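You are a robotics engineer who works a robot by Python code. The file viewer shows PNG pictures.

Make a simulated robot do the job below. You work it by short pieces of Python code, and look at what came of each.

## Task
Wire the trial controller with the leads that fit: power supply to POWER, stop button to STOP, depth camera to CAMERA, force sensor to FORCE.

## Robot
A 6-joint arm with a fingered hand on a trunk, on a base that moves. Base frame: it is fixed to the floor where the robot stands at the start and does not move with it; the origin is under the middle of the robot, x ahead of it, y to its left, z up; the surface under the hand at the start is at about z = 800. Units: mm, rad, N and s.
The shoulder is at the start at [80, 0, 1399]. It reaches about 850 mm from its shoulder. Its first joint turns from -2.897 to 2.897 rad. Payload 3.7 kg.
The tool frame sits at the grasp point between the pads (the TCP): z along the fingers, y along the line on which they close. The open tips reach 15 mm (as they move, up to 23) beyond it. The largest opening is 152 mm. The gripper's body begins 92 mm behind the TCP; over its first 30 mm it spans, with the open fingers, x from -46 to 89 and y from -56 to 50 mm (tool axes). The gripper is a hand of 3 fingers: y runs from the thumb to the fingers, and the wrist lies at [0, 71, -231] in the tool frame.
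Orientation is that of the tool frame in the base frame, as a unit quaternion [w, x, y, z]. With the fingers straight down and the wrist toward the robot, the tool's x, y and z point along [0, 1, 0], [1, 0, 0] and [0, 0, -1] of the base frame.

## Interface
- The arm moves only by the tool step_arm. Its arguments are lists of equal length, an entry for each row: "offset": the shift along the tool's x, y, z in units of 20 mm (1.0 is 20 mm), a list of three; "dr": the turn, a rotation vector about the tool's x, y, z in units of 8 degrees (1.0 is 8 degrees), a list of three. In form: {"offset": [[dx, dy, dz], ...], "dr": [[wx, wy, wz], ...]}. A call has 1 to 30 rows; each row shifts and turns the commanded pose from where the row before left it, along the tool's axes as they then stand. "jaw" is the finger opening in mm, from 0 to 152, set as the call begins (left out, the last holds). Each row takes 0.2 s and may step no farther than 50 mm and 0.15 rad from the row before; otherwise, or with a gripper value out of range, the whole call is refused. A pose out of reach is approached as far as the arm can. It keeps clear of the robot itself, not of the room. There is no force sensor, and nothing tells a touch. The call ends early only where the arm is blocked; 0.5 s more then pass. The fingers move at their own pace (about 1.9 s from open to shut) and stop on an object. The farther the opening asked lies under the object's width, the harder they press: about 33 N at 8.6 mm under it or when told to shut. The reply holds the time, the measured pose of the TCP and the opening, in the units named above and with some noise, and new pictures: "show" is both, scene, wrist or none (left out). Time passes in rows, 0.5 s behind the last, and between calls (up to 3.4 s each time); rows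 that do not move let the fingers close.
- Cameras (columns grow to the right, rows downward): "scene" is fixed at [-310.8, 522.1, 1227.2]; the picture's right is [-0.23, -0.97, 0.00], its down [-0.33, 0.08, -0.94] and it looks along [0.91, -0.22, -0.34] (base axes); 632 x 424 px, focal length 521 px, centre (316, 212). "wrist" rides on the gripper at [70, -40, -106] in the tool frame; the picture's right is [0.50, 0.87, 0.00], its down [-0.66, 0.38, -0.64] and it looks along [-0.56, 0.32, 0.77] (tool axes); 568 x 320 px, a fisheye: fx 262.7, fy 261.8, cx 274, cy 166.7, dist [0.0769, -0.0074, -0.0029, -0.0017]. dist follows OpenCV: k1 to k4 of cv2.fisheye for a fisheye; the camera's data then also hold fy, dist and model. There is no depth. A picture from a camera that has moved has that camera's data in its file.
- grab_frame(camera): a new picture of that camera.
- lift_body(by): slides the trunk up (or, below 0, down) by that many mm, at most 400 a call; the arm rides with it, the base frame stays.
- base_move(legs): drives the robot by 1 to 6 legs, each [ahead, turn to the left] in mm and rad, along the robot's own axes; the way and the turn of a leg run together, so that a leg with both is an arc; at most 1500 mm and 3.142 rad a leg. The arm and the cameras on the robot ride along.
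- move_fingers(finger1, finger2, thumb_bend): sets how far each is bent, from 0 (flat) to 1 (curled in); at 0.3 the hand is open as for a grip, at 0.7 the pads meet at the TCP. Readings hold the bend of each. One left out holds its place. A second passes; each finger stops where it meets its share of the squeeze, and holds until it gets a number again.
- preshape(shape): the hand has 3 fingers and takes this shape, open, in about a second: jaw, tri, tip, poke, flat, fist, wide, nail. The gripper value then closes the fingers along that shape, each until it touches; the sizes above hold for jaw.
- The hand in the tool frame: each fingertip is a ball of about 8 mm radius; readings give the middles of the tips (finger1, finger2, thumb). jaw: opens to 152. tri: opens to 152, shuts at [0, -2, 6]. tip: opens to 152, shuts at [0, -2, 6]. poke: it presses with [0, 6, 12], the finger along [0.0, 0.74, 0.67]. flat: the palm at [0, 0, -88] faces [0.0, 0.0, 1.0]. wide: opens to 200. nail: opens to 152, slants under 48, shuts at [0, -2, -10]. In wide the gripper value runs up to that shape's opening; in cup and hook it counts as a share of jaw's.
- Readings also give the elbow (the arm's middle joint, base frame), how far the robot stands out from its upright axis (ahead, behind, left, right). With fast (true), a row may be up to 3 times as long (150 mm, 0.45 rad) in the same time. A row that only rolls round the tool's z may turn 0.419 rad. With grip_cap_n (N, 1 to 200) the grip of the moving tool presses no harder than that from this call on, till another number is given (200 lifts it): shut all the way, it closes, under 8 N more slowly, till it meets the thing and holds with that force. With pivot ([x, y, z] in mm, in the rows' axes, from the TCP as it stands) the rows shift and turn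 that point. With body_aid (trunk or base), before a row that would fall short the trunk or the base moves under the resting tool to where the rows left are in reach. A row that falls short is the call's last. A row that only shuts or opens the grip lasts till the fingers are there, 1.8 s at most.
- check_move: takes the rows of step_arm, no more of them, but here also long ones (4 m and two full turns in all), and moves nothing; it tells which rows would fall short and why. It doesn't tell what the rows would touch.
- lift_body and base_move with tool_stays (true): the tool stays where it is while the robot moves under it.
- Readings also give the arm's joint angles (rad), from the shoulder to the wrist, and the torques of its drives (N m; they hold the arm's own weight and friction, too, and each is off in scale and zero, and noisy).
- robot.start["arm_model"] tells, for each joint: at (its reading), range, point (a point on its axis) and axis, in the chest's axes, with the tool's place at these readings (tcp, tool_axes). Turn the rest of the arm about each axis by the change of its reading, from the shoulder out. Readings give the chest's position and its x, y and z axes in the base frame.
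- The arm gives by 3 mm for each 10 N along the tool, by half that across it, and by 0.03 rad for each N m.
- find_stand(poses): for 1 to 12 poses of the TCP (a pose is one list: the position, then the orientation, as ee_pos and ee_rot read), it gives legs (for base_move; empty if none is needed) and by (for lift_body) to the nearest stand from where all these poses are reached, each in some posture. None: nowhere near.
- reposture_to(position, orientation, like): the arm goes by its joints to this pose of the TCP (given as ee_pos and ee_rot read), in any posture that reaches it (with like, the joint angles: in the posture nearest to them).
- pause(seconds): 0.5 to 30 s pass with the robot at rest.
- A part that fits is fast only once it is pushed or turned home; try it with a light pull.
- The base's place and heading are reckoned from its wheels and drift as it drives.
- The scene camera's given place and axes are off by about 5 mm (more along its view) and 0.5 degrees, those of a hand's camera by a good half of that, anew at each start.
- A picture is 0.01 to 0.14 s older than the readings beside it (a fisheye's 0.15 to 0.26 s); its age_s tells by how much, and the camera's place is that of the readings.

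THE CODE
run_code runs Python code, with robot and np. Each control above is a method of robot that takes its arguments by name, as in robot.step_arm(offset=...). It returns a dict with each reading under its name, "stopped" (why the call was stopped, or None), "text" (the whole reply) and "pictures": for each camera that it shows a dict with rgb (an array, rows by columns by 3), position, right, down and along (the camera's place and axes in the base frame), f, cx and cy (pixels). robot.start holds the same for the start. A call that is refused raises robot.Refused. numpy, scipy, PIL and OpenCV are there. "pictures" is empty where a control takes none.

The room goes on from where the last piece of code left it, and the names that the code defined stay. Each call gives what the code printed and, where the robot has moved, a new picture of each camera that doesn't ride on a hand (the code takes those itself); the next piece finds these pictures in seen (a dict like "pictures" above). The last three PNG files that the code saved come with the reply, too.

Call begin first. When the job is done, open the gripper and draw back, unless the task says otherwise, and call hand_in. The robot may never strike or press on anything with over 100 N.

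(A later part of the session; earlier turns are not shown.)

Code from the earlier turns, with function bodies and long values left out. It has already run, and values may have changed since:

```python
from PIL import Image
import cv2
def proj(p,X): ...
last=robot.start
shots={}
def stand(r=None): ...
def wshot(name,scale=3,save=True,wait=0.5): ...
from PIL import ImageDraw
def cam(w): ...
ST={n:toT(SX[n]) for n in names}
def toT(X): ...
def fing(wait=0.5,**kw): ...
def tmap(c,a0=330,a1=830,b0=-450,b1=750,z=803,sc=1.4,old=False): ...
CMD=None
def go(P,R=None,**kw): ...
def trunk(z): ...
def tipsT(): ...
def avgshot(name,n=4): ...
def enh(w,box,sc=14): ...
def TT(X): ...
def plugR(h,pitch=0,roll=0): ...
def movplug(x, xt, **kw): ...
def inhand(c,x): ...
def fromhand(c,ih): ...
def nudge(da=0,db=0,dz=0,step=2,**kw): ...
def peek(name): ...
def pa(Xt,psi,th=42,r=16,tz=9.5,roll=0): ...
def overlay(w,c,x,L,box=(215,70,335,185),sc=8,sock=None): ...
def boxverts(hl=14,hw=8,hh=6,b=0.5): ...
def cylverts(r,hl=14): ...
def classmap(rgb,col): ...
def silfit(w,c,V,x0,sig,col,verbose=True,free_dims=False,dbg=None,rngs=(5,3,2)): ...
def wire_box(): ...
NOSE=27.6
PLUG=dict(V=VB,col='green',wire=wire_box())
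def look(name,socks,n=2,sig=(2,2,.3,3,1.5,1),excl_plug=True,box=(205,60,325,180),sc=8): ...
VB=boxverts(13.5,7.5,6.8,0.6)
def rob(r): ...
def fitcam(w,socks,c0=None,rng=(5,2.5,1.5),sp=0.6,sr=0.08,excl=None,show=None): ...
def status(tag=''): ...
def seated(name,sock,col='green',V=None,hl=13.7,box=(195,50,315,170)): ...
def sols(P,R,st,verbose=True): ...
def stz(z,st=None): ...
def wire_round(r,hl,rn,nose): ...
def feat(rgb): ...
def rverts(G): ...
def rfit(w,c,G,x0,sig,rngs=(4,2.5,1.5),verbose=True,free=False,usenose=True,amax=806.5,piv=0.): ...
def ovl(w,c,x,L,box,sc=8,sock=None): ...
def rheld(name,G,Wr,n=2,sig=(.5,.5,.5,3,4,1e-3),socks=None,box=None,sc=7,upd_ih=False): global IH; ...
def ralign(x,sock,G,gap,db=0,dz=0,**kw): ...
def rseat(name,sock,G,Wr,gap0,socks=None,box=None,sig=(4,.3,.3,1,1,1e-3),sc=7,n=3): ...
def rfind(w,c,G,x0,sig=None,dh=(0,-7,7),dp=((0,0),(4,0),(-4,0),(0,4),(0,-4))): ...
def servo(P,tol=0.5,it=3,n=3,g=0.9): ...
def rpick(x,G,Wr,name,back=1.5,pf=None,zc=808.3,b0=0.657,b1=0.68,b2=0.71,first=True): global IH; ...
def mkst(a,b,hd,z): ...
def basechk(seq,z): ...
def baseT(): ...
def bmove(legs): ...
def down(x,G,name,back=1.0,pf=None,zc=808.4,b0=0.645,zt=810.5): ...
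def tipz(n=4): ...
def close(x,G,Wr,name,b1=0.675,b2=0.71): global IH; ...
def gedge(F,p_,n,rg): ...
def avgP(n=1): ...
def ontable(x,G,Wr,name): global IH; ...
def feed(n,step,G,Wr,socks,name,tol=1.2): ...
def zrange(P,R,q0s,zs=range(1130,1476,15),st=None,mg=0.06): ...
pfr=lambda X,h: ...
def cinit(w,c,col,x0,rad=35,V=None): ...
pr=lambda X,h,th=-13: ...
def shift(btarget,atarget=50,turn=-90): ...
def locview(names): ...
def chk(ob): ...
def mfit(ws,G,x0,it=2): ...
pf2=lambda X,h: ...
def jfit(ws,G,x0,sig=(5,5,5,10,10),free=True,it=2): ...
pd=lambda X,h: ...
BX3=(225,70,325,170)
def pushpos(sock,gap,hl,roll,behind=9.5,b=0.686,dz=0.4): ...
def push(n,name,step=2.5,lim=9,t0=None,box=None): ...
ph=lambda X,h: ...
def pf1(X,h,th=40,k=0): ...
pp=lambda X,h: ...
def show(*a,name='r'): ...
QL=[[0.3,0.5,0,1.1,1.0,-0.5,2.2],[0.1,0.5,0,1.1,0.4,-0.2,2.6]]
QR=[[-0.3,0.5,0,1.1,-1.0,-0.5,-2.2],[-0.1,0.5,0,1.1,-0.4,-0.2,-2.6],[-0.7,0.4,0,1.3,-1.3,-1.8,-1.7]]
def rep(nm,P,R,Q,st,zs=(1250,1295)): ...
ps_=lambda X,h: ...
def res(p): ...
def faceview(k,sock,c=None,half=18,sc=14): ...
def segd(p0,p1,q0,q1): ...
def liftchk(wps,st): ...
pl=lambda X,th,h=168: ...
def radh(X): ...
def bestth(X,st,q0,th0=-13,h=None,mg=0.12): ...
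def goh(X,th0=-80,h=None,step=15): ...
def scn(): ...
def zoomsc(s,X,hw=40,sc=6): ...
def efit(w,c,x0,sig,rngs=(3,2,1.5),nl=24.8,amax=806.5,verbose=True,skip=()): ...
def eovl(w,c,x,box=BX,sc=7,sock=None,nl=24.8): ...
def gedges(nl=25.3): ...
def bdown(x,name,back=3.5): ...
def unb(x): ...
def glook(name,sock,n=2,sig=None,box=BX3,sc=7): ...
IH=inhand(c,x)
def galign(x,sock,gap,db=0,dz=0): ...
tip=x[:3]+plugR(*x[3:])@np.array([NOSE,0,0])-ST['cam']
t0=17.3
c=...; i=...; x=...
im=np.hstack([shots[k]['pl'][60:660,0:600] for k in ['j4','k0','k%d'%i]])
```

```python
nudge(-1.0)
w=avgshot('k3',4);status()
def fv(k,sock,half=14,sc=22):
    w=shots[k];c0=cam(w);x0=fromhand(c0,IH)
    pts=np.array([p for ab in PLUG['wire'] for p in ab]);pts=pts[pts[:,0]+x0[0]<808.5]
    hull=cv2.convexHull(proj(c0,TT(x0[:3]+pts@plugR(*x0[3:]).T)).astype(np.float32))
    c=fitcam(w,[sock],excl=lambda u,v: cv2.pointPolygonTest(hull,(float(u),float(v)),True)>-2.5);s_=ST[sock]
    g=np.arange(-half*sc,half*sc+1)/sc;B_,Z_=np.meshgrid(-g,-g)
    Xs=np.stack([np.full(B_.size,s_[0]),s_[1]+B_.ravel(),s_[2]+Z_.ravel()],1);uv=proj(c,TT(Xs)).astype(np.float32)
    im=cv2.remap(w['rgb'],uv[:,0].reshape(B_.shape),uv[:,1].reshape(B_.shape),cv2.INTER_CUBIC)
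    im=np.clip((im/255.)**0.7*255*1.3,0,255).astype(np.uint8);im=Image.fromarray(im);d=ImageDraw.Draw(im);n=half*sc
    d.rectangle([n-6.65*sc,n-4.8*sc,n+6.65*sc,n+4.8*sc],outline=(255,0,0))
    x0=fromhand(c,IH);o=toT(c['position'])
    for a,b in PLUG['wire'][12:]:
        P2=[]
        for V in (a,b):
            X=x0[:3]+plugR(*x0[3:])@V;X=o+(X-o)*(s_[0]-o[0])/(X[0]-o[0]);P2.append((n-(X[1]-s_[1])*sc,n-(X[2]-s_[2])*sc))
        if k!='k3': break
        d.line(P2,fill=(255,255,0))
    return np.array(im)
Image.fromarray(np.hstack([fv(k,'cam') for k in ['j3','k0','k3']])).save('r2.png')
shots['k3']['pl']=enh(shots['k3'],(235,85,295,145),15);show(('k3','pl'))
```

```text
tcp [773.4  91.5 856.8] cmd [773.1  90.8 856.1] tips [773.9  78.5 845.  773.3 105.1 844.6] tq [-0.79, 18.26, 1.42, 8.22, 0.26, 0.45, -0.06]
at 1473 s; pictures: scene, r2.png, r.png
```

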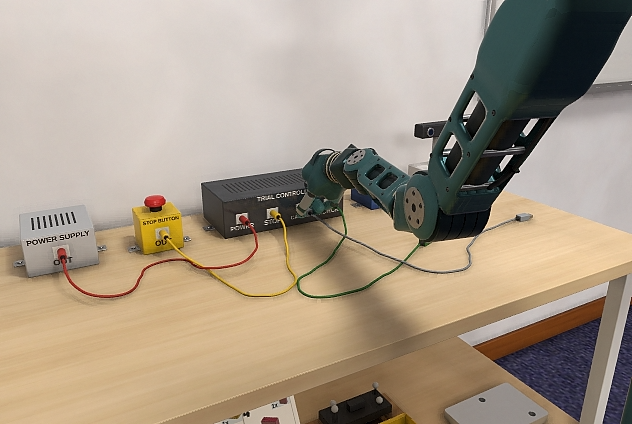

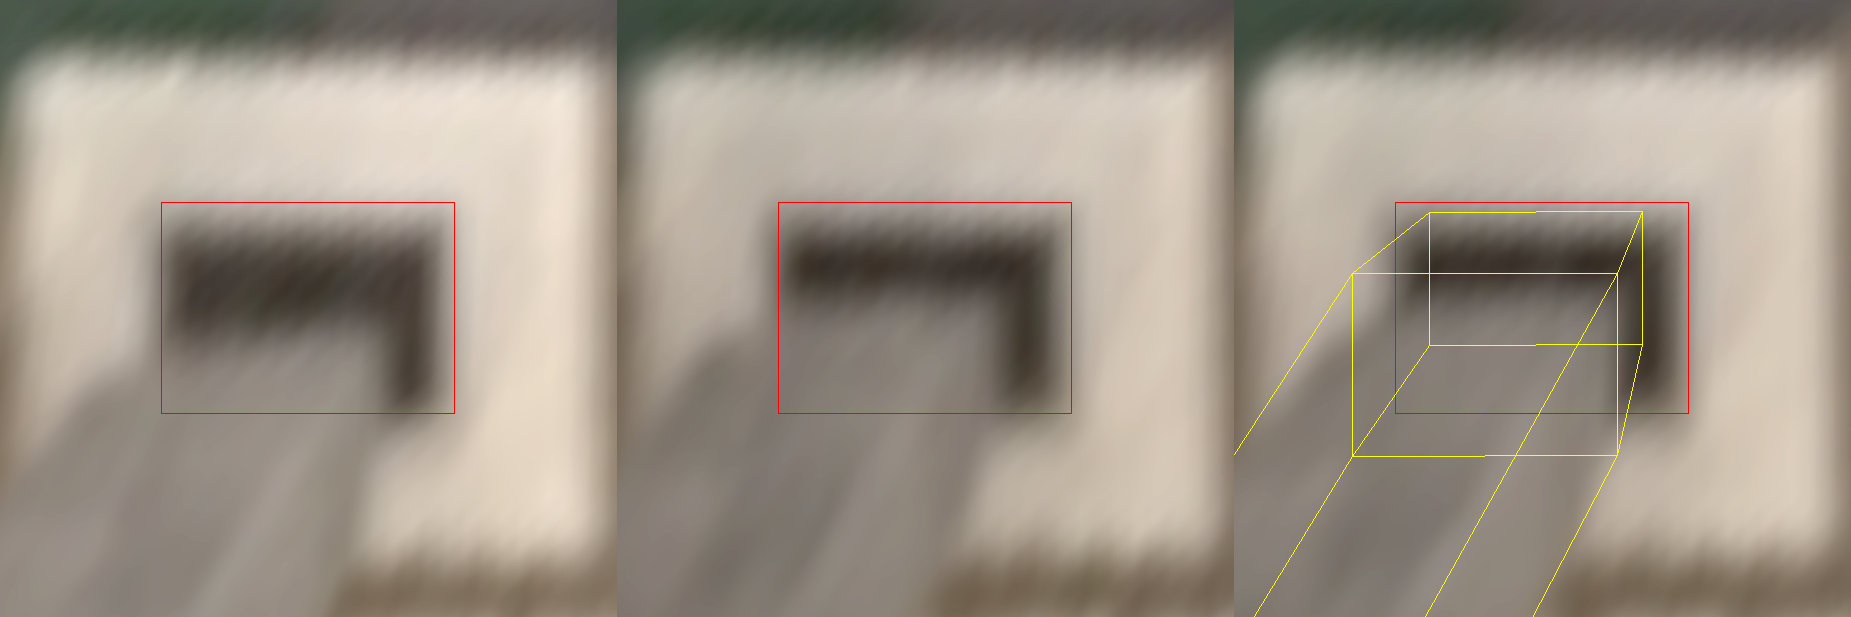

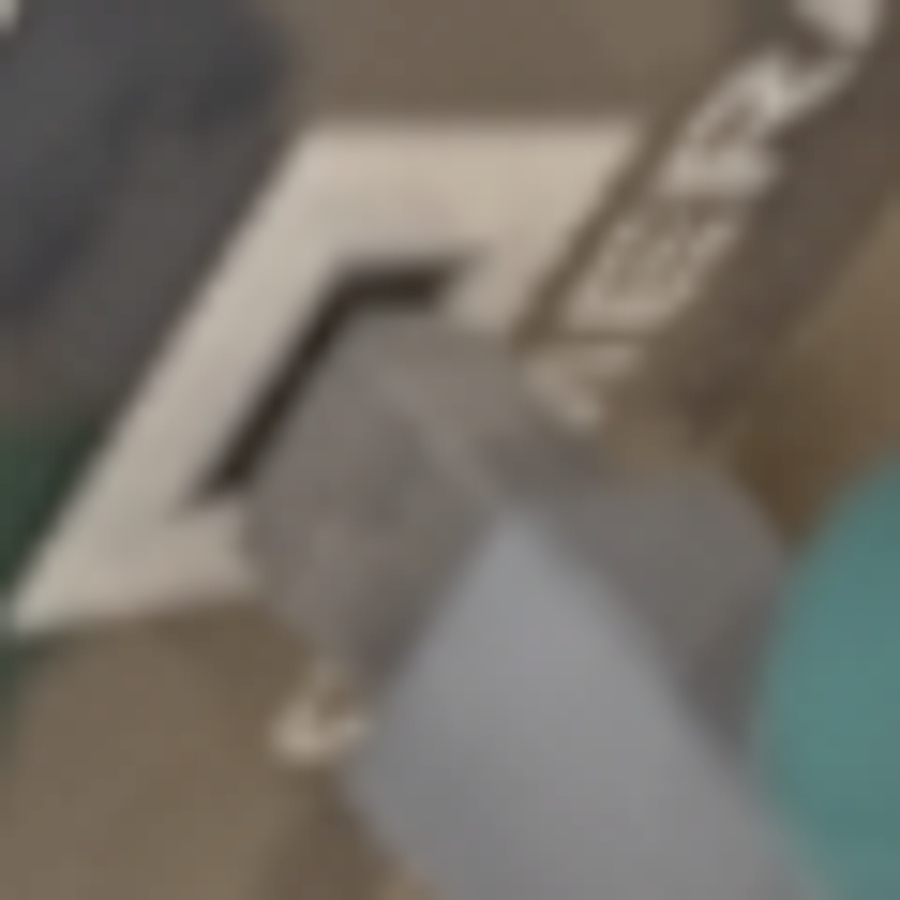

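```python
def rtip(sock,name='t'):
    w=wshot(name,save=False,wait=0.5);c0=cam(w);x0=fromhand(c0,IH)
    pts=np.array([p for ab in PLUG['wire'] for p in ab]);pts=pts[pts[:,0]+x0[0]<808.5]
    hull=cv2.convexHull(proj(c0,TT(x0[:3]+pts@plugR(*x0[3:]).T)).astype(np.float32))
    c=fitcam(w,[sock],excl=lambda u,v: cv2.pointPolygonTest(hull,(float(u),float(v)),True)>-2.5);x0=fromhand(c,IH)
    w['pl']=enh(w,BX3,7);return x0[:3]+plugR(*x0[3:])@np.array([NOSE,0,0])-ST[sock]
def probe(sock,offs,t0,adv=3.5):
    cur=np.zeros(2)
    for i,o in enumerate(offs):
        nudge(0,*(np.array(o)-cur));cur=np.array(o,float);a=rtip(sock)
        nudge(adv);b=rtip(sock,'pr%d'%i);d=last['joint torques'][1]-t0
        print(o,'before',a.round(1),'after',b.round(1),'dT',round(d,1))
        if b[0]>1.3: return i
        nudge(-adv)
nudge(-1.5)
i=probe('cam',[(-0.6,0.8),(-1.4,1.8),(-2.2,2.8)],17.3);print(i);status()
Image.fromarray(np.hstack([fv('pr%d'%k,'cam') for k in range((i if i is not None else 2)+1)])).save('r2.png')
```

```text
(-0.6, 0.8) before [-2.1 -0.7  3.3] after [ 1.7 -0.5  2. ] dT 1.0
0
 tcp [775.5  90.5 855.5] cmd [775.1  90.2 856.9] tips [776.   77.5 843.7 775.4 104.1 843.3] tq [-1.45, 18.27, 1.75, 8.48, 0.38, 0.35, 0.01]
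at 1476 s; pictures: scene, r2.png
```

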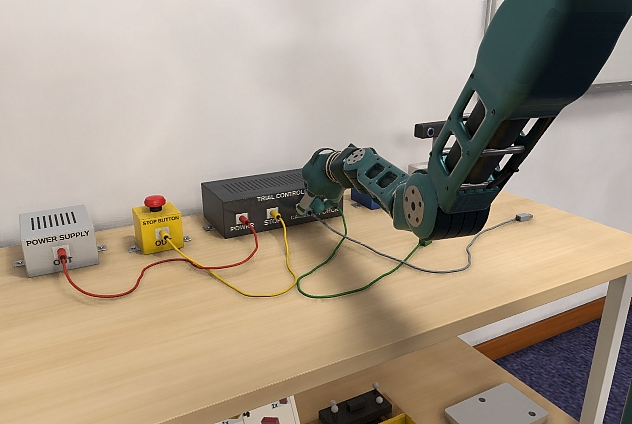

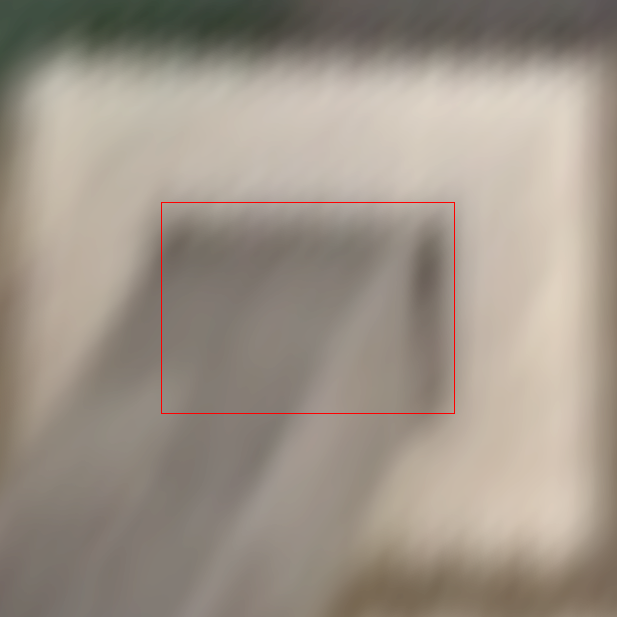

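```python
for i in range(6):
    nudge(2.5,0,0.15);b=rtip('cam','m%d'%i);d=last['joint torques'][1]-17.5
    print(b.round(1),'dT',round(d,1),np.array(last['fingertips'])[:2].ravel())
    if d>6.5 or b[0]>13.6: break
status()
im=np.hstack([shots[k]['pl'][60:700,0:600] for k in ['m0','m%d'%max(0,i-2),'m%d'%i]]);Image.fromarray(im).save('r2.png')
```

```text
[ 2.5 -1.1  1.8] dT 2.0 [ 13.    7.8   8.9 -13.6   7.9   9.3]
[ 4.5 -0.7  2.4] dT 3.7 [ 13.    7.8   8.9 -13.6   7.9   9.3]
[ 7.4 -0.4  2. ] dT 4.1 [ 13.    7.8   8.9 -13.6   7.9   9.3]
[ 8.6 -0.5  1.9] dT 5.9 [ 13.    7.8   8.9 -13.6   7.9   9.3]
[11.6 -0.5  1.6] dT 4.7 [ 12.2   6.7   9.3 -13.2   8.2  10.5]
[13.5 -0.3  1.5] dT 6.2 [ 12.2   6.7   9.3 -13.2   8.2  10.5]
 tcp [786.1  89.8 855.1] cmd [790.1  90.2 857.8] tips [787.6  77.7 843.7 786.5 103.1 841.8] tq [-1.85, 23.66, 1.54, 9.83, 0.62, 0.68, 0.02]
at 1483 s; pictures: scene, r2.png
```

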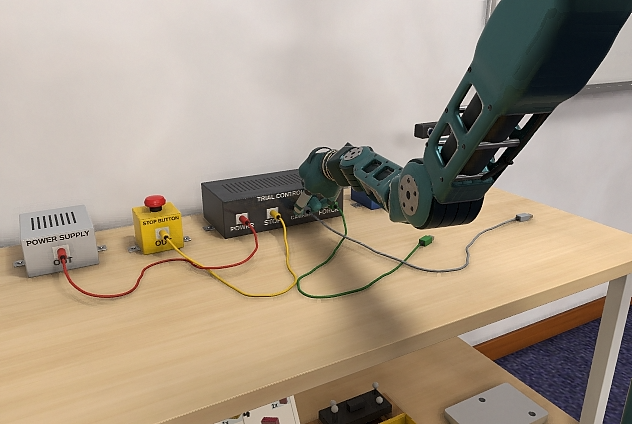

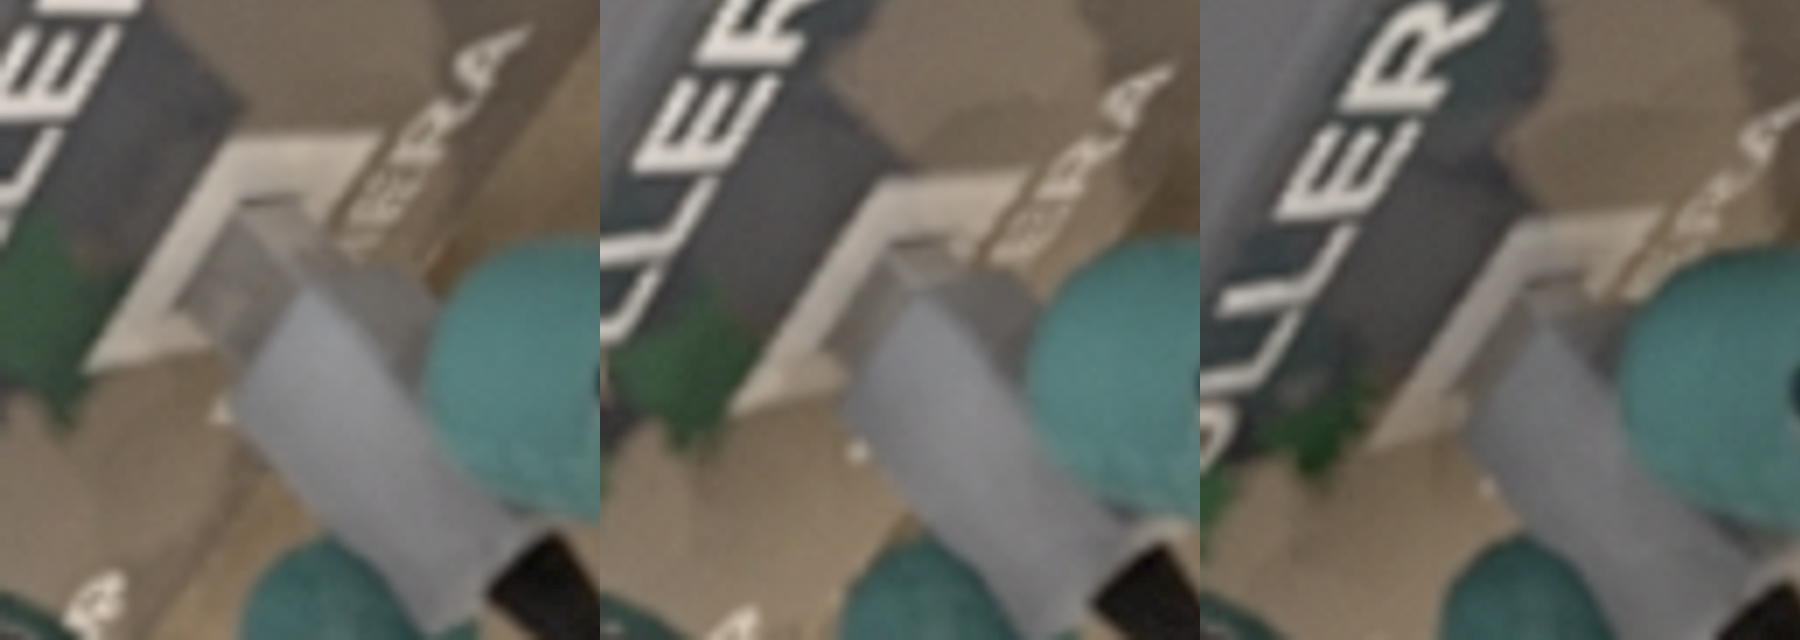

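```python
nudge(-3,0,-0.8);fing(finger1=0.6,finger2=0.6,wait=0)
def gseat(name,sock,gap0,n=3,box=BX3,sc=7):
    w=avgshot(name,n);s_=ST[sock];x0=np.r_[s_-[13.6+gap0,0,0],0,0,0];c0=cam(w)
    hull=cv2.convexHull(proj(c0,TT(np.r_[x0[:3]+VB*1.15,s_+VB*[0,.8,.65]])).astype(np.float32))
    c=fitcam(w,[sock],excl=lambda u,v: cv2.pointPolygonTest(hull,(float(u),float(v)),True)>-1)
    x=efit(w,c,x0,(3,0.3,0.3,1,1,1e-4),rngs=(5,3,1.5),amax=808,verbose=False,skip=('n','nb'));print(name,c['fit'],'gap',round(s_[0]-x[0]-13.6,2),(x[:3]-s_).round(1),x[3:].round(1))
    w['pl']=enh(w,box,sc);w['ov']=eovl(w,c,x,box=box,sc=sc,sock=sock);return w,c,x
nudge(-8,0,0,step=3)
w,c,x=gseat('n0','cam',3.5);show(('n0','pl'),('n0','ov'));status()
```

```text
bend [0.6, 0.6, 1.0] tips [[24.0, 13.4, 5.8], [-22.9, 13.3, 6.0], [0.1, 29.4, -40.3]] r [27.49 26.48 29.4 ]
n0 (14, 0.12, array([-0.29,  0.24,  0.1 ])) gap 5.82 [-19.4  -4.9   9.5] [-10.4  12.9  -0. ]
 tcp [779.8  90.  855.7] cmd [779.1  90.2 857. ] tips [774.4  65.9 842.4 773.2 112.7 842.4] tq [-0.39, 18.38, 1.59, 8.24, 0.24, 0.35, -0.04]
at 1487 s; pictures: scene, r.png
```

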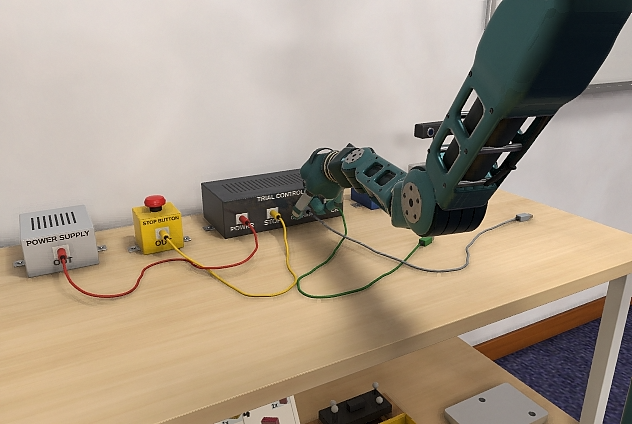

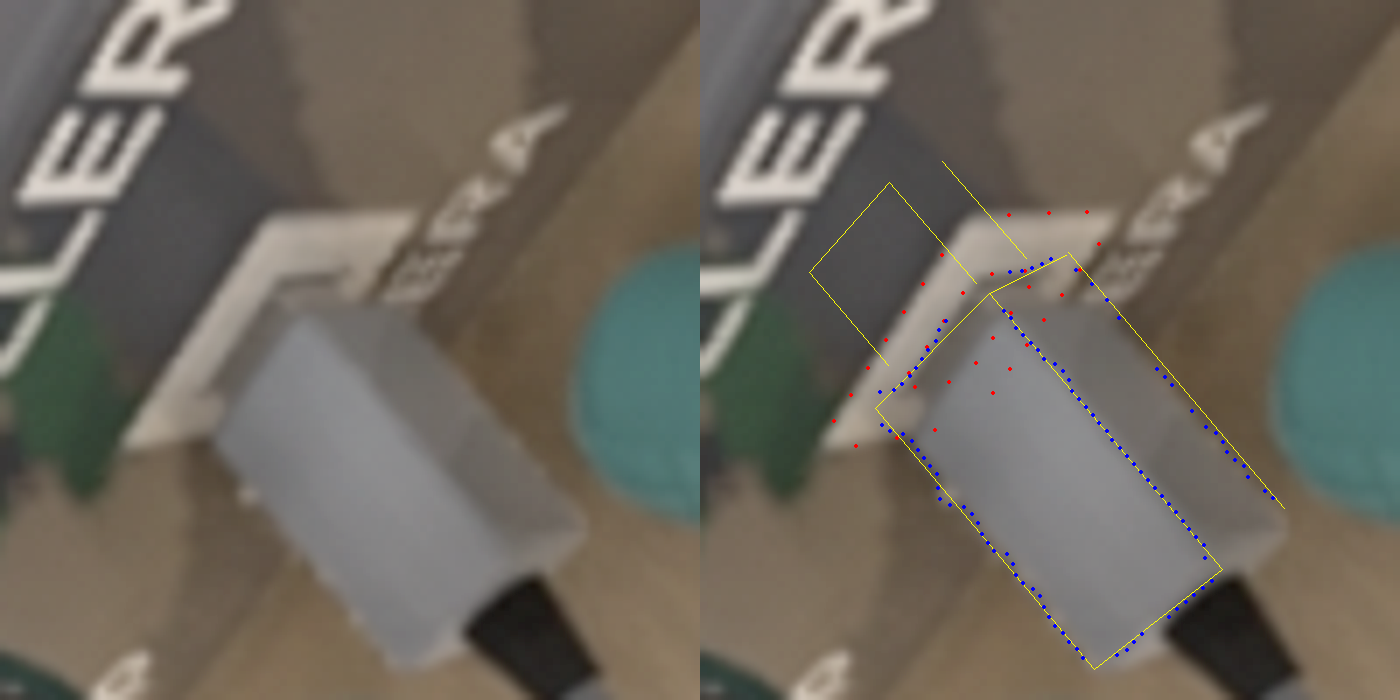

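```python
def gfit(w,sock,gap0,box=BX3,sc=7):
    s_=ST[sock];x0=np.r_[s_-[13.6+gap0,0,0],0,0,0];c0=cam(w)
    hull=cv2.convexHull(proj(c0,TT(np.r_[x0[:3]+VB*1.15,s_+VB*[0,.8,.65]])).astype(np.float32))
    c=fitcam(w,[sock],excl=lambda u,v: cv2.pointPolygonTest(hull,(float(u),float(v)),True)>-1)
    x=efit(w,c,x0,(3,0.02,0.02,.05,.05,1e-4),rngs=(2.5,2,1.5),amax=808,verbose=False,skip=('n','nb'));print(c['fit'],'gap',round(s_[0]-x[0]-13.6,2),(x[:3]-s_).round(1),x[3:].round(1))
    w['pl']=enh(w,box,sc);w['ov']=eovl(w,c,x,box=box,sc=sc,sock=sock);return w,c,x
def gseat(name,sock,gap0,n=3,**kw): return gfit(avgshot(name,n),sock,gap0,**kw)
w,c,x=gfit(shots['n0'],'cam',5.5);gap=807.4-x[0]-13.6
P,R=pa((807.4-gap-27.2-9.5,89.2,838.8),0,r=11,tz=6)
go(P+[0,0,2],R,step=4);go(P,R,step=3);print(servo(P,it=3,tol=.6))
t0=last['joint torques'][1]
fing(finger1=0.695,finger2=0.695,wait=0);status()
w,c,x=gseat('n1','cam',gap)
show(('n0','ov'),('n1','ov'))
```

```text
(15, 0.11, array([-0.29,  0.23,  0.1 ])) gap 5.25 [-18.8   0.7   0. ] [-0.  0. -0.]
at [766.2  90.3 849.7] err [0.7 1.1 0.8] aerr [-0.1 -0.1  0.1] q [ 0.21  0.44  0.    1.15  0.88 -0.25  2.24]
at [765.5  89.9 845.5] err [-0.   0.7 -1.4] aerr [-0.1 -0.1  0.1] q [ 0.21  0.44  0.    1.14  0.92 -0.24  2.21]
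[-0.73  0.39 -0.56]
bend [0.68, 0.69, 1.0] tips [[10.6, 5.5, 6.1], [-8.1, 4.8, 6.8], [-0.3, 29.3, -39.7]] r [11.94  9.42 29.3 ]
 tcp [764.1  89.2 846. ] cmd [765.   89.1 846.2] tips [764.1  78.6 837.8 765.1  97.3 837.7] tq [-0.26, 18.0, 1.46, 8.98, 0.14, 0.59, -0.15]
(12, 0.05, array([0.11, 0.09, 0.12])) gap 4.06 [-17.7  -0.    0. ] [0. 0. 0.]
at 1494 s; pictures: scene, r.png
```

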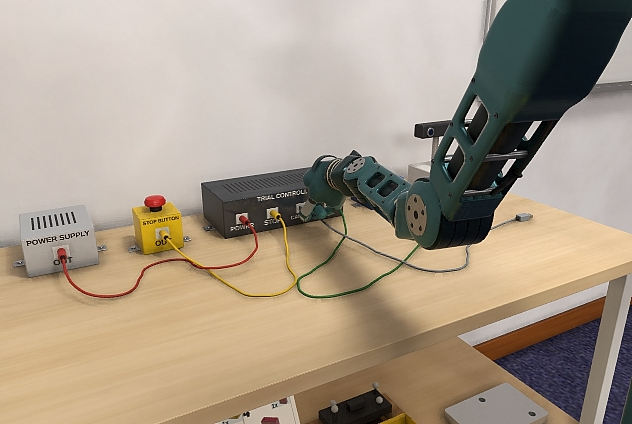

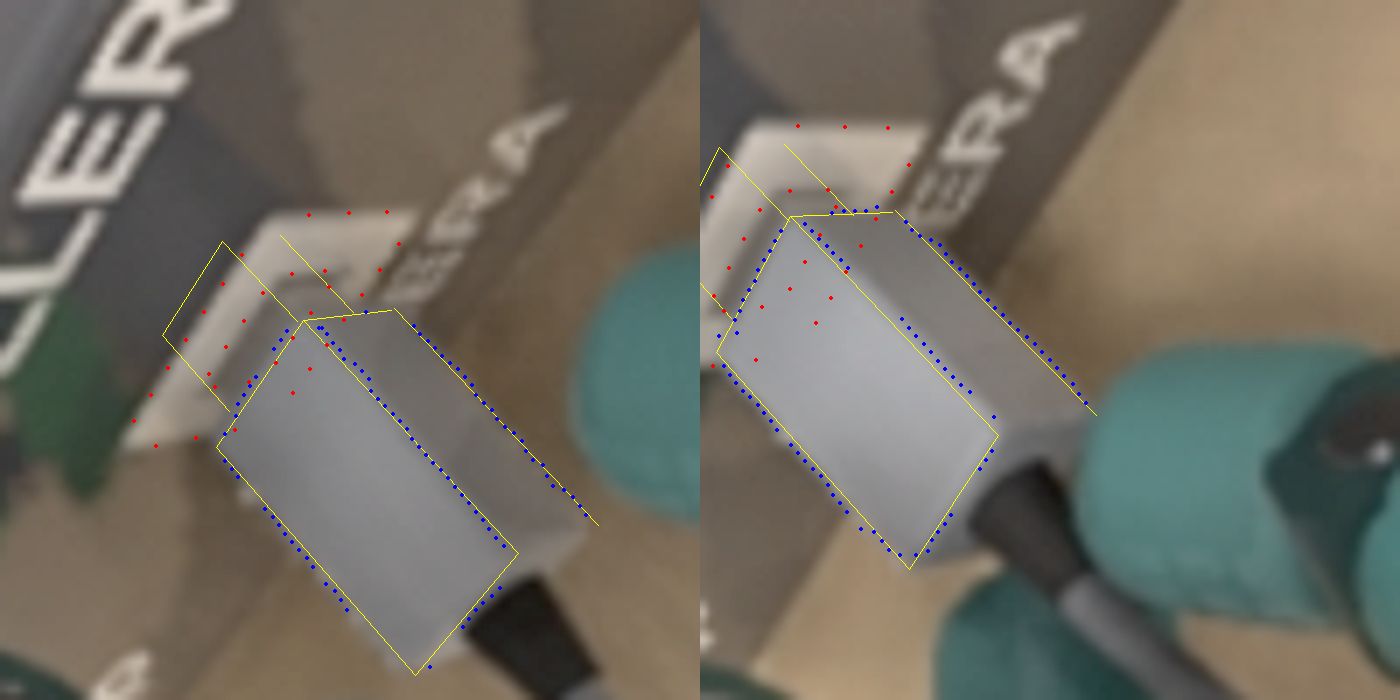

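```python
def pushhome(sock,t0,n=9,lim=9.3,b=0.715,zt=838.5):
    fing(finger1=b,finger2=b,wait=0);status()
    for i in range(n):
        tp=tipsT()[:2].mean(0)
        nudge(2.5,np.clip(0.4*(ST[sock][1]-tp[1]),-.5,.5),np.clip(0.5*(zt-tp[2]),-.7,.7),step=3);d=last['joint torques'][1]-t0
        print('cmd',toT(CMD[0]).round(1),'tips',tipsT()[:2].mean(0).round(1),np.array(last['fingertips'])[:2].ravel(),'dT',round(d,1))
        if d>lim or abs(last['fingertips'][0][0]-last['fingertips'][1][0])>22.5: break
pushhome('cam',17.2)
w,c,x=gseat('n2','cam',0.7,n=2);show(('n2','pl'),('n2','ov'))
```

```text
bend [0.71, 0.69, 1.0] tips [[5.1, 3.1, 4.7], [-6.5, 4.5, 8.4], [-0.2, 29.6, -39.8]] r [ 5.97  7.91 29.6 ]
 tcp [762.7  88.7 843.7] cmd [765.   89.1 846.2] tips [763.6  83.6 838.1 765.   95.2 834.4] tq [-1.91, 21.72, 1.23, 10.19, 0.7, 0.67, 0.1]
cmd [767.5  89.  846.9] tips [765.   89.9 836.5] [ 3.9  2.3  4.3 -6.5  4.5  8.4] dT 6.8
cmd [770.   88.7 847.6] tips [768.1  88.8 835.8] [ 3.6  1.5  4.3 -5.7  3.2  7.9] dT 9.0
cmd [772.5  88.8 848.3] tips [769.2  88.8 837. ] [ 10.7   6.1   5.  -10.4   6.5   5.4] dT 4.5
cmd [775.   88.9 849. ] tips [771.4  88.6 837.4] [  7.2   3.6   7.  -10.4   6.5   5.4] dT 8.7
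cmd [777.5  89.2 849.6] tips [772.8  88.9 838.5] [  7.2   3.6   7.  -10.4   6.5   5.4] dT 8.9
cmd [780.   89.3 849.6] tips [772.8  88.8 838. ] [  7.2   3.4   6.3 -10.4   6.5   5.4] dT 10.9
(12, 0.07, array([ 0.87, -0.53, -0.03])) gap -0.21 [-13.4  -0.   -0. ] [0. 0. 0.]
at 1499 s; pictures: scene, r.png
```

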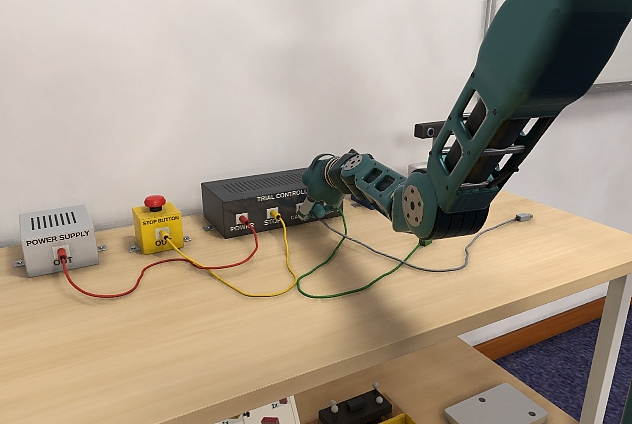

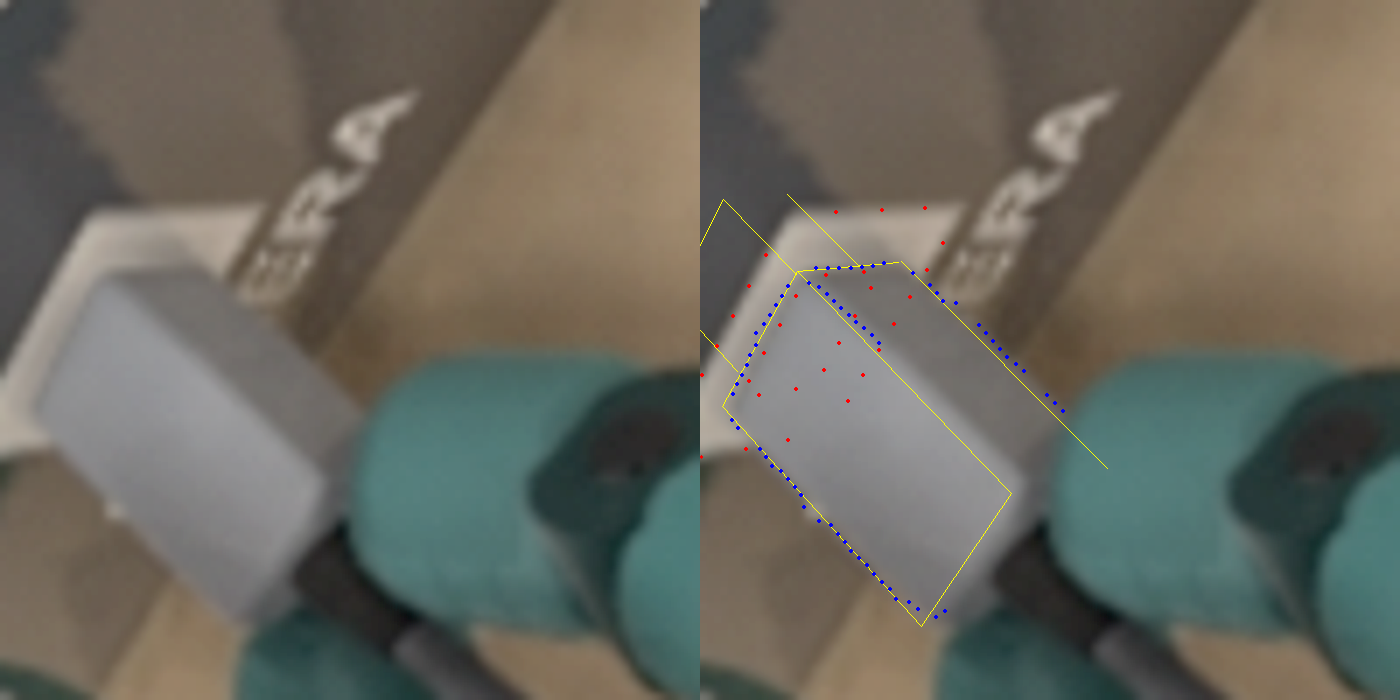

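```python
nudge(-7,0,-2,step=3);status()
fing(finger1=0.58,finger2=0.58,wait=0)
nudge(da=2,dz=8,step=3)
w,c,x=gseat('n3','cam',0.3)
nudge(da=12,dz=14,step=4)
w,c,x=gseat('n4','cam',0.3,box=(235,90,335,190))
show(('n3','ov'),('n4','pl'),name='r')
nudge(da=-30,dz=40,step=10)
go(*pa((560,-100,985),20),step=20)
s1=scn();tmap(s1,330,830,-520,420,803,1.6).save('map.png')
w=wshot('n5');tmap(cam(w),400,830,-350,200,803,2).save('map2.png')
```

```text
tcp [771.3  86.9 845.2] cmd [773.   89.3 847.6] tips [772.7  81.2 838.2 770.1  97.2 836.8] tq [-2.54, 21.22, 1.29, 10.63, 0.54, 0.6, 0.19]
bend [0.57, 0.57, 1.0] tips [[28.0, 15.7, 5.3], [-29.1, 17.0, 5.8], [0.5, 29.4, -40.6]] r [32.1 33.7 29.4]
(12, 0.07, array([-0.06, -0.23, -0.16])) gap -0.16 [-13.4  -0.    0. ] [0. 0. 0.]
(8, 0.13, array([ 0.18, -0.59, -0.31])) gap 0.02 [-13.6   0.    0. ] [0. 0. 0.]
at [559.1 -98.8 997.8] err [-0.5  1.4  0.4] aerr [ 0.  -0.2 -0.4] q [ 0.98  0.45  0.    1.72  1.31 -1.44  2.2 ]
at 1510 s; pictures: scene, map.png, n5.png, map2.png
```

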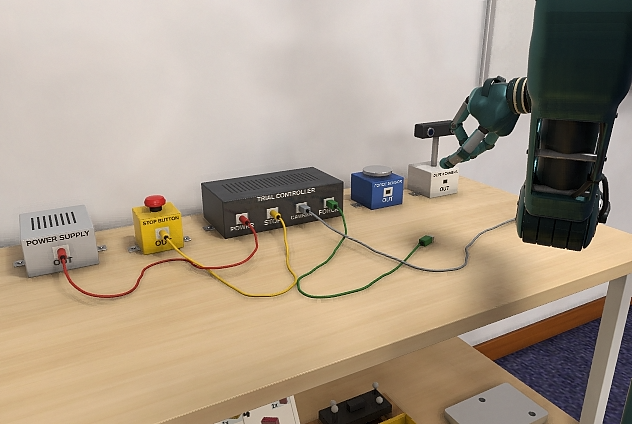

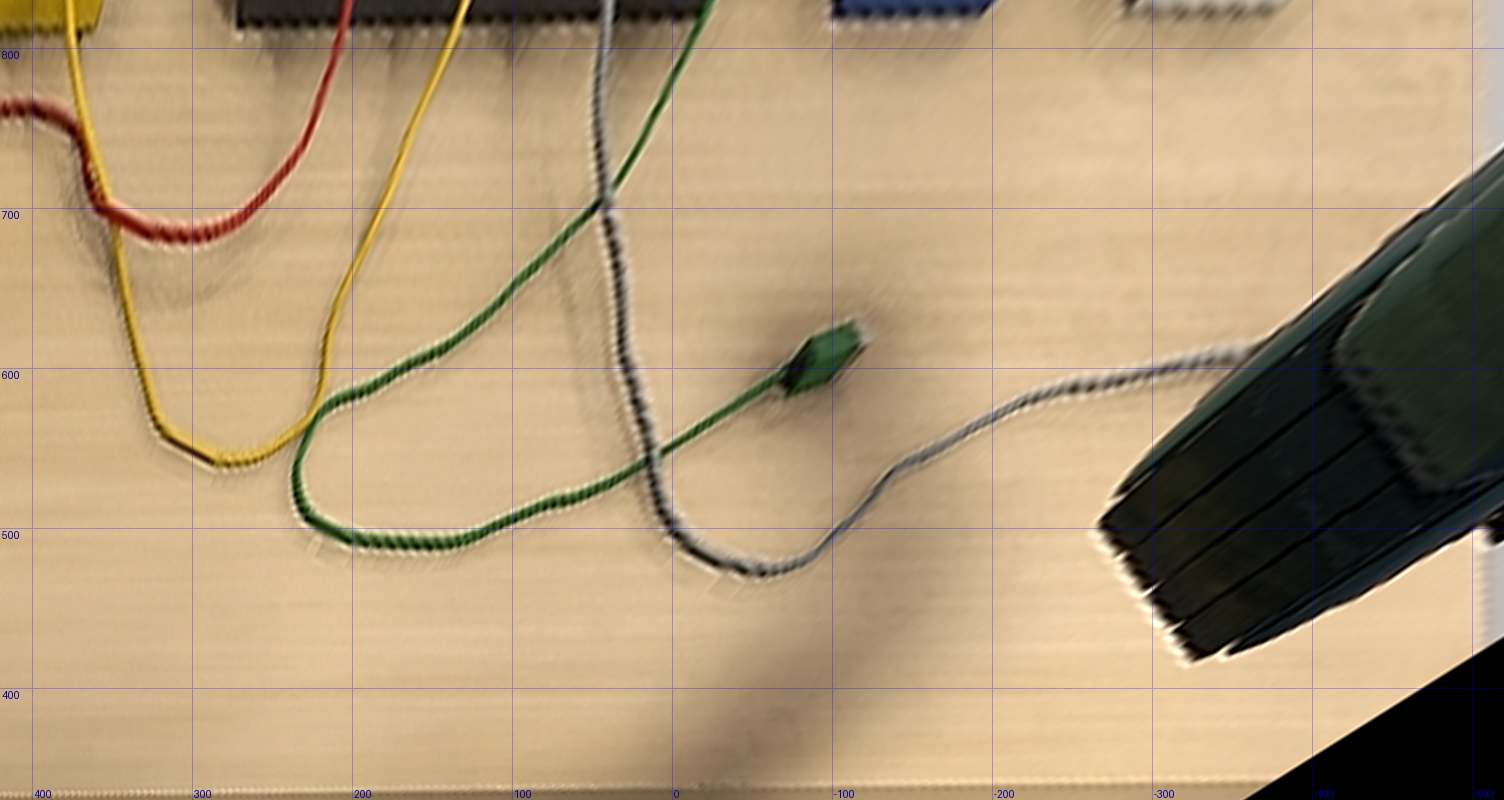

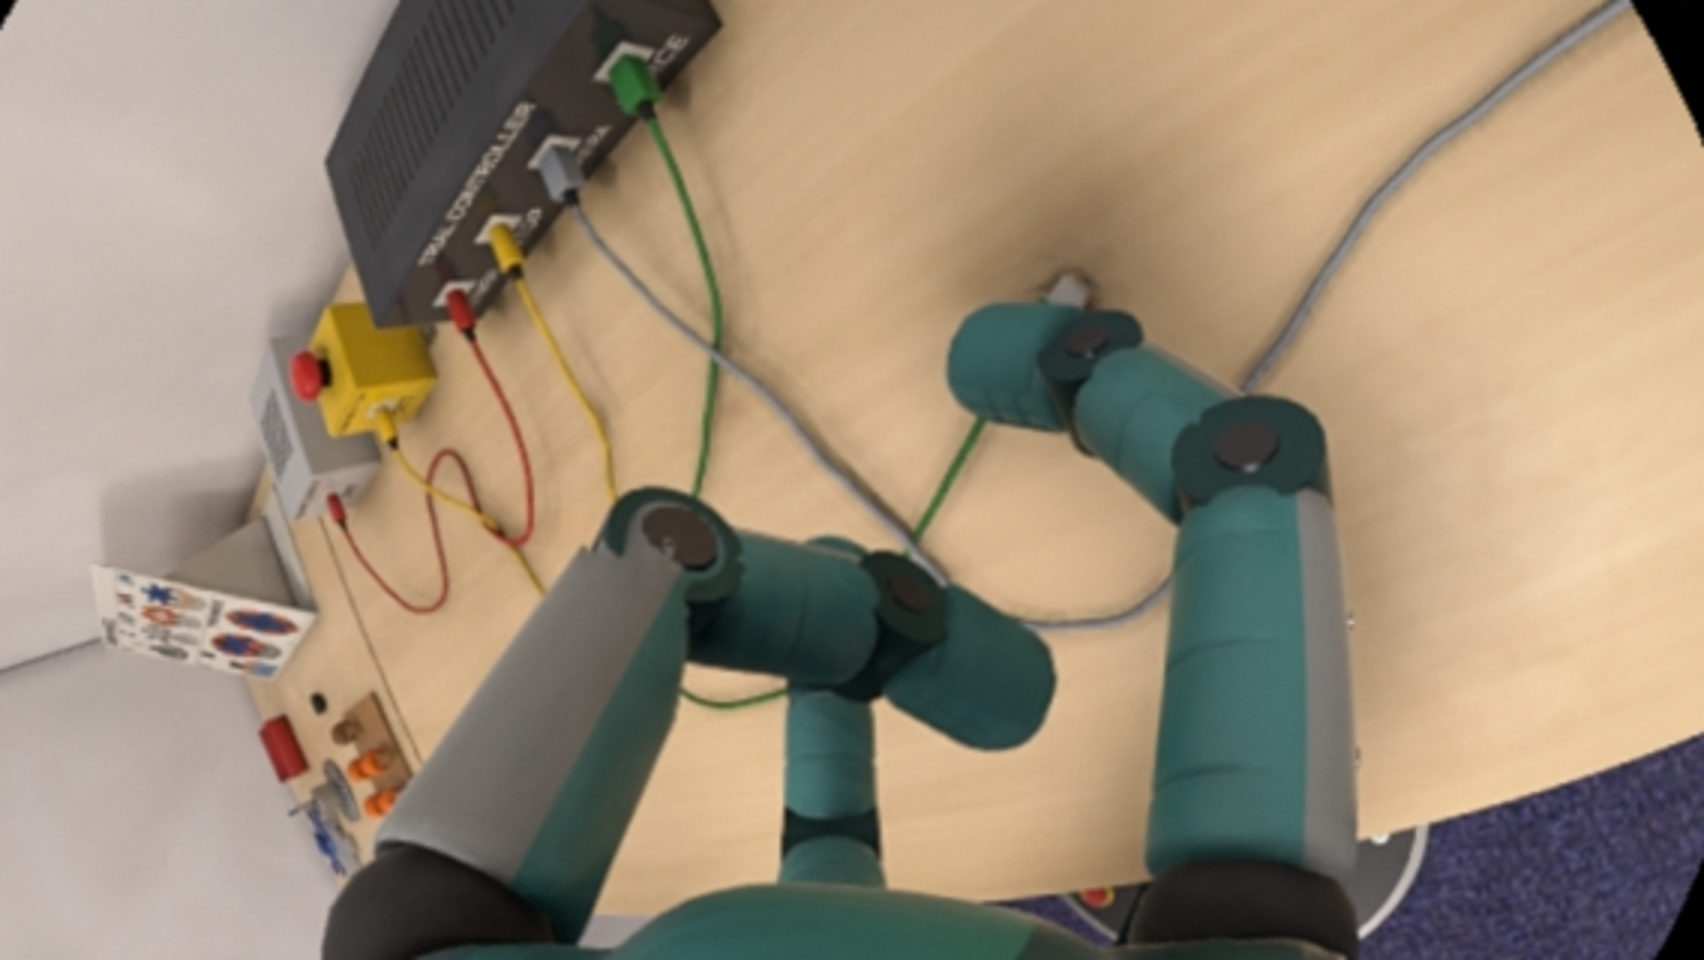

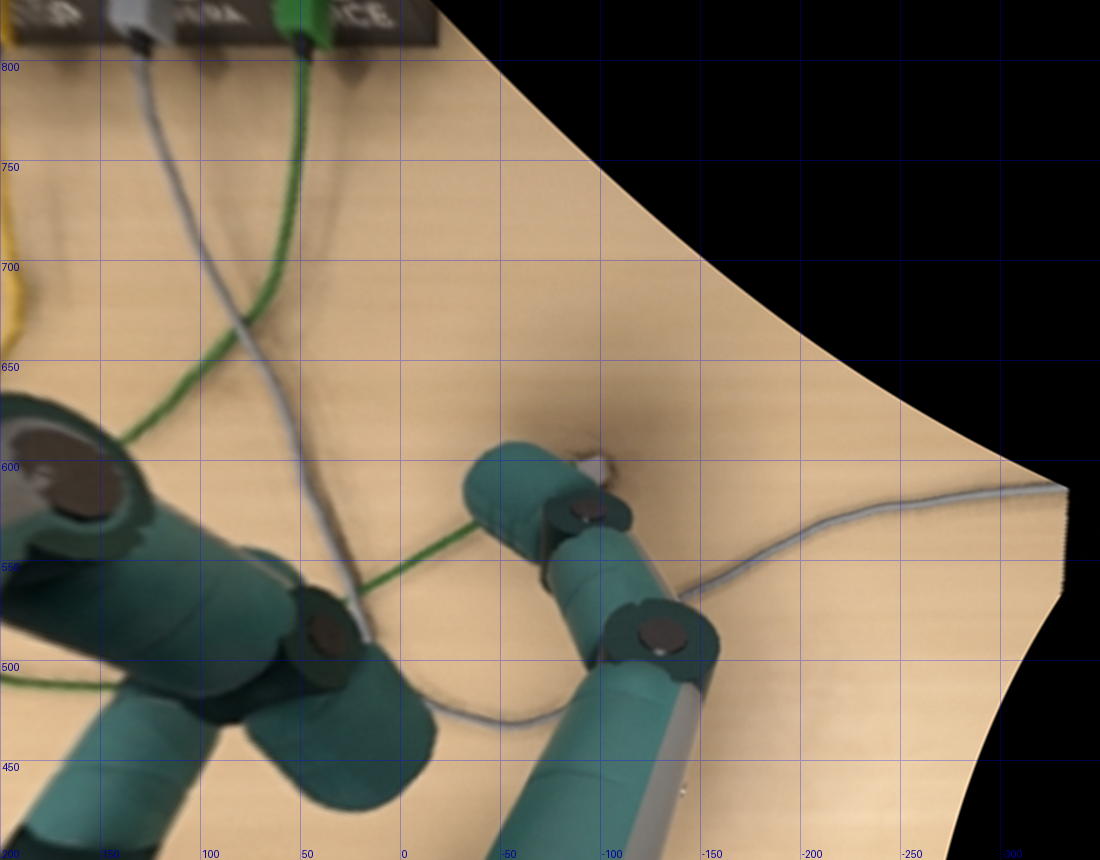

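```python
trunk(1297)
go(*pa((560,0,985),47),step=20)
b=baseT();print(b,toT([0,0,0]))
basechk([tuple(b),(10,b[1],0),(10,b[1],-45),(10,b[1],-90),(10,0,-90),(15,-200,-90),(15,-200,-45),(15,-200,0),(50,-200,0)],stand()[3])
for bb in [-190,-205,-220]:
    st=mkst(50,bb,0,1297);print('stand',bb)
    rep('g2',*pa((588,-81,809),-66),QR,st)
    rep('fs',*pa((790,-146,842),0),QR,st)
    rep('fs0',*pa((740,-146,842),0),QR,st)
    rep('dc',*pa((790,-325,842),0),QL,st)
    rep('gr2',*pa((615,-362,809),0),QL,st)
```

```text
at [558.8   0.9 996.7] err [-0.9  1.2 -0.7] aerr [-0.4  0.1  0. ] q [ 0.85  0.5   0.    1.63  1.49 -1.72  2.12]
[ 47.83 172.99   0.83] [-2.39 -1.58  0.  ]
(10, np.float64(172.9897004355287), 0) [ 0.78  0.57  0.    1.5   1.45 -1.66  2.06] worst 0.0 margin 0.28 elbow [ 243.   23. 1027.] 1012
(10, np.float64(172.9897004355287), -45) [-0.14  0.52  0.    1.6   1.39 -1.56  2.13] worst 0.0 margin 0.34 elbow [ 226.   -4. 1016.] 1015
(10, np.float64(172.9897004355287), -90) [-1.03  0.61  0.    1.42  1.34 -1.45  2.06] worst 0.0 margin 0.45 elbow [ 204.  -22. 1036.] 1016
(10, 0, -90) [-1.4   0.45  0.    1.73  1.09 -1.2   2.31] worst 0.0 margin 0.56 elbow [ 186. -110. 1002.] 1002
(15, -200, -90) [-1.88  0.47  0.    1.68  0.68 -0.88  2.58] worst 0.0 margin 0.42 elbow [ 192. -223. 1007.] 999
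(15, -200, -45) [-1.08  0.32  0.    1.95  0.64 -0.97  2.66] worst 0.0 margin 0.34 elbow [ 205. -215.  981.] 981
(15, -200, 0) [-0.16  0.23  0.    2.09  0.77 -1.08  2.6 ] worst 0.0 margin 0.34 elbow [ 205. -183.  970.] 970
(50, -200, 0) [-0.17  0.14  0.    2.22  0.73 -1.1   2.64] worst 0.0 margin 0.35 elbow [ 212. -186.  962.] 962
stand -190
   g2 [1175] [1295] [array([-0.67,  0.58,  0.  ,  0.97, -1.42, -1.82, -1.52]), array([-0.67,  0.64,  0.  ,  0.68, -1.37, -1.78, -1.29])]
   fs [1220] [1355] [array([-0.1 ,  0.49,  0.  ,  1.27, -0.29, -0.34, -2.85]), array([-0.1 ,  0.49,  0.  ,  1.08, -0.58, -0.18, -2.56])]
   fs0 [1235] [1400] [array([-0.11,  0.33,  0.  ,  1.52, -0.26, -0.44, -2.89]), array([-0.11,  0.32,  0.  ,  1.37, -0.4 , -0.28, -2.74])]
   dc [1175] [1340] [array([ 0.29,  0.55,  0.  ,  1.16,  0.81, -0.4 ,  2.33]), array([ 0.29,  0.57,  0.  ,  0.96,  1.25, -0.3 ,  1.86])]
   gr2 [1250] [1445] [array([ 0.55,  0.09,  0.  ,  1.74,  0.98, -0.68,  2.19]), array([ 0.55,  0.08,  0.  ,  1.58,  1.19, -0.6 ,  1.94])]
stand -205
   g2 [1175] [1280] [array([-0.7 ,  0.63,  0.  ,  0.89, -1.41, -1.84, -1.48])]
   fs [1190] [1355] [array([-0.13,  0.49,  0.  ,  1.26, -0.39, -0.34, -2.75]), array([-0.13,  0.5 ,  0.  ,  1.07, -0.73, -0.19, -2.4 ])]
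   fs0 [1220] [1415] [array([-0.15,  0.34,  0.  ,  1.52, -0.34, -0.44, -2.81]), array([-0.15,  0.33,  0.  ,  1.36, -0.52, -0.29, -2.62])]
   dc [1175] [1340] [array([ 0.26,  0.54,  0.  ,  1.18,  0.74, -0.39,  2.4 ]), array([ 0.26,  0.55,  0.  ,  0.99,  1.17, -0.28,  1.95])]
   gr2 [1250] [1445] [array([ 0.51,  0.06,  0.  ,  1.77,  0.94, -0.65,  2.24]), array([ 0.51,  0.06,  0.  ,  1.6 ,  1.15, -0.56,  1.98])]
stand -220
   g2 [1160] [1265] [array([-0.72,  0.67,  0.  ,  0.8 , -1.4 , -1.85, -1.43])]
   fs [1190] [1355] [array([-0.16,  0.5 ,  0.  ,  1.24, -0.48, -0.35, -2.66]), array([-0.16,  0.51,  0.  ,  1.06, -0.87, -0.21, -2.26])]
   fs0 [1220] [1400] [array([-0.18,  0.34,  0.  ,  1.5 , -0.42, -0.45, -2.73]), array([-0.18,  0.34,  0.  ,  1.35, -0.63, -0.31, -2.51])]
   dc [1190] [1340] [array([ 0.23,  0.52,  0.  ,  1.21,  0.66, -0.37,  2.49]), array([ 0.23,  0.53,  0.  ,  1.02,  1.08, -0.26,  2.04])]
   gr2 [1250] [1445] [array([ 0.47,  0.04,  0.  ,  1.79,  0.89, -0.62,  2.28]), array([ 0.47,  0.04,  0.  ,  1.63,  1.11, -0.53,  2.02])]
at 1511 s; pictures: scene
```

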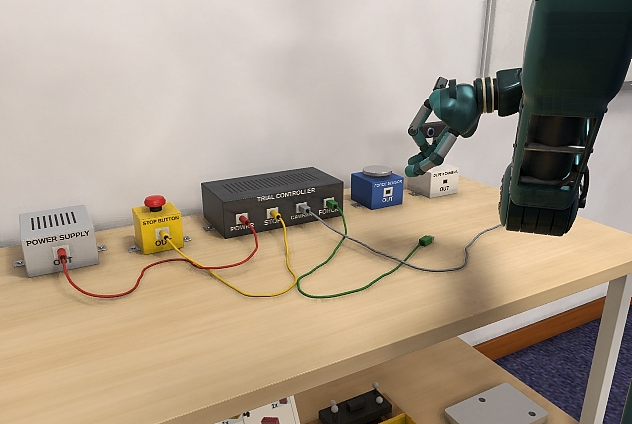

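```python
go(*pa((560,0,985),52),step=20)
shift(-197,atarget=50,turn=-90)
print(baseT())
```

```text
at [559.3  -0.4 997.7] err [-0.5 -0.1  0.3] aerr [-0.1  0.2  0. ] q [ 0.85  0.56  0.    1.53  1.53 -1.79  2.07]
stopped None base [  6.8 172.5 -88. ] tcp [563.8  19.  996.6] q [-1.03  0.68  0.    1.3   1.39 -1.52  2.  ] trunk 1294.5
stopped None base [  23.9 -198.8  -87.8] tcp [564.3  19.3 997.8] q [-1.83  0.51  0.    1.61  0.84 -0.93  2.45] trunk 1295.6
stopped None base [  24.9 -195.1    0.1] tcp [570.1   8.5 998.1] q [-0.11  0.27  0.    2.02  0.91 -1.14  2.5 ] trunk 1295.6
stopped None base [  47.7 -195.8    0.4] tcp [569.9   8.1 997.7] q [-0.12  0.21  0.    2.11  0.89 -1.16  2.54] trunk 1295.4
[  47.68 -195.83    0.43]
at 1549 s; pictures: scene
```

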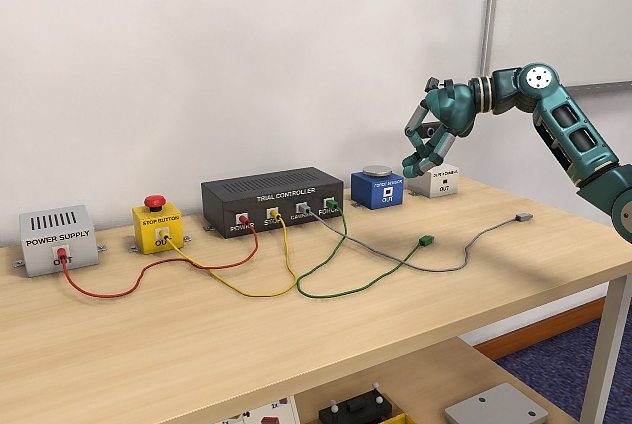

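```python
fing(finger1=0.55,finger2=0.55,wait=0)
go(*pa((660,-150,930),28),step=20)
go(*pa((700,-180,885),20),step=20);avgshot('L0',3)
go(*pa((690,-360,885),10),step=20);avgshot('L1',3)
go(*pa((740,-335,860),3),step=20);avgshot('L2',3)
locview(['L0','L1','L2'])
```

```text
bend [0.55, 0.55, 1.0] tips [[32.0, 17.6, 5.6], [-31.9, 18.4, 6.1], [-0.2, 29.5, -39.8]] r [36.52 36.83 29.5 ]
at [ 659.8 -151.   942.7] err [ 0.1 -0.8  0.3] aerr [ 0.2  0.2 -0.1] q [ 0.15  0.22  0.    1.86  0.86 -0.9   2.42]
at [ 698.8 -181.8  896.8] err [-0.8 -1.7 -0.6] aerr [-0.2  0.3  0.1] q [ 0.15  0.26  0.    1.62  0.86 -0.67  2.32]
at [ 688.5 -359.5  898. ] err [-1.1  0.5  0.6] aerr [0.1 0.1 0. ] q [ 0.51  0.35  0.    1.5   1.07 -0.79  2.12]
at [ 738.9 -337.   871.9] err [-0.7 -1.9 -0.5] aerr [ 0.1 -0.   0.1] q [ 0.36  0.41  0.    1.29  0.99 -0.49  2.15]
at 1558 s; pictures: scene, r.png
```

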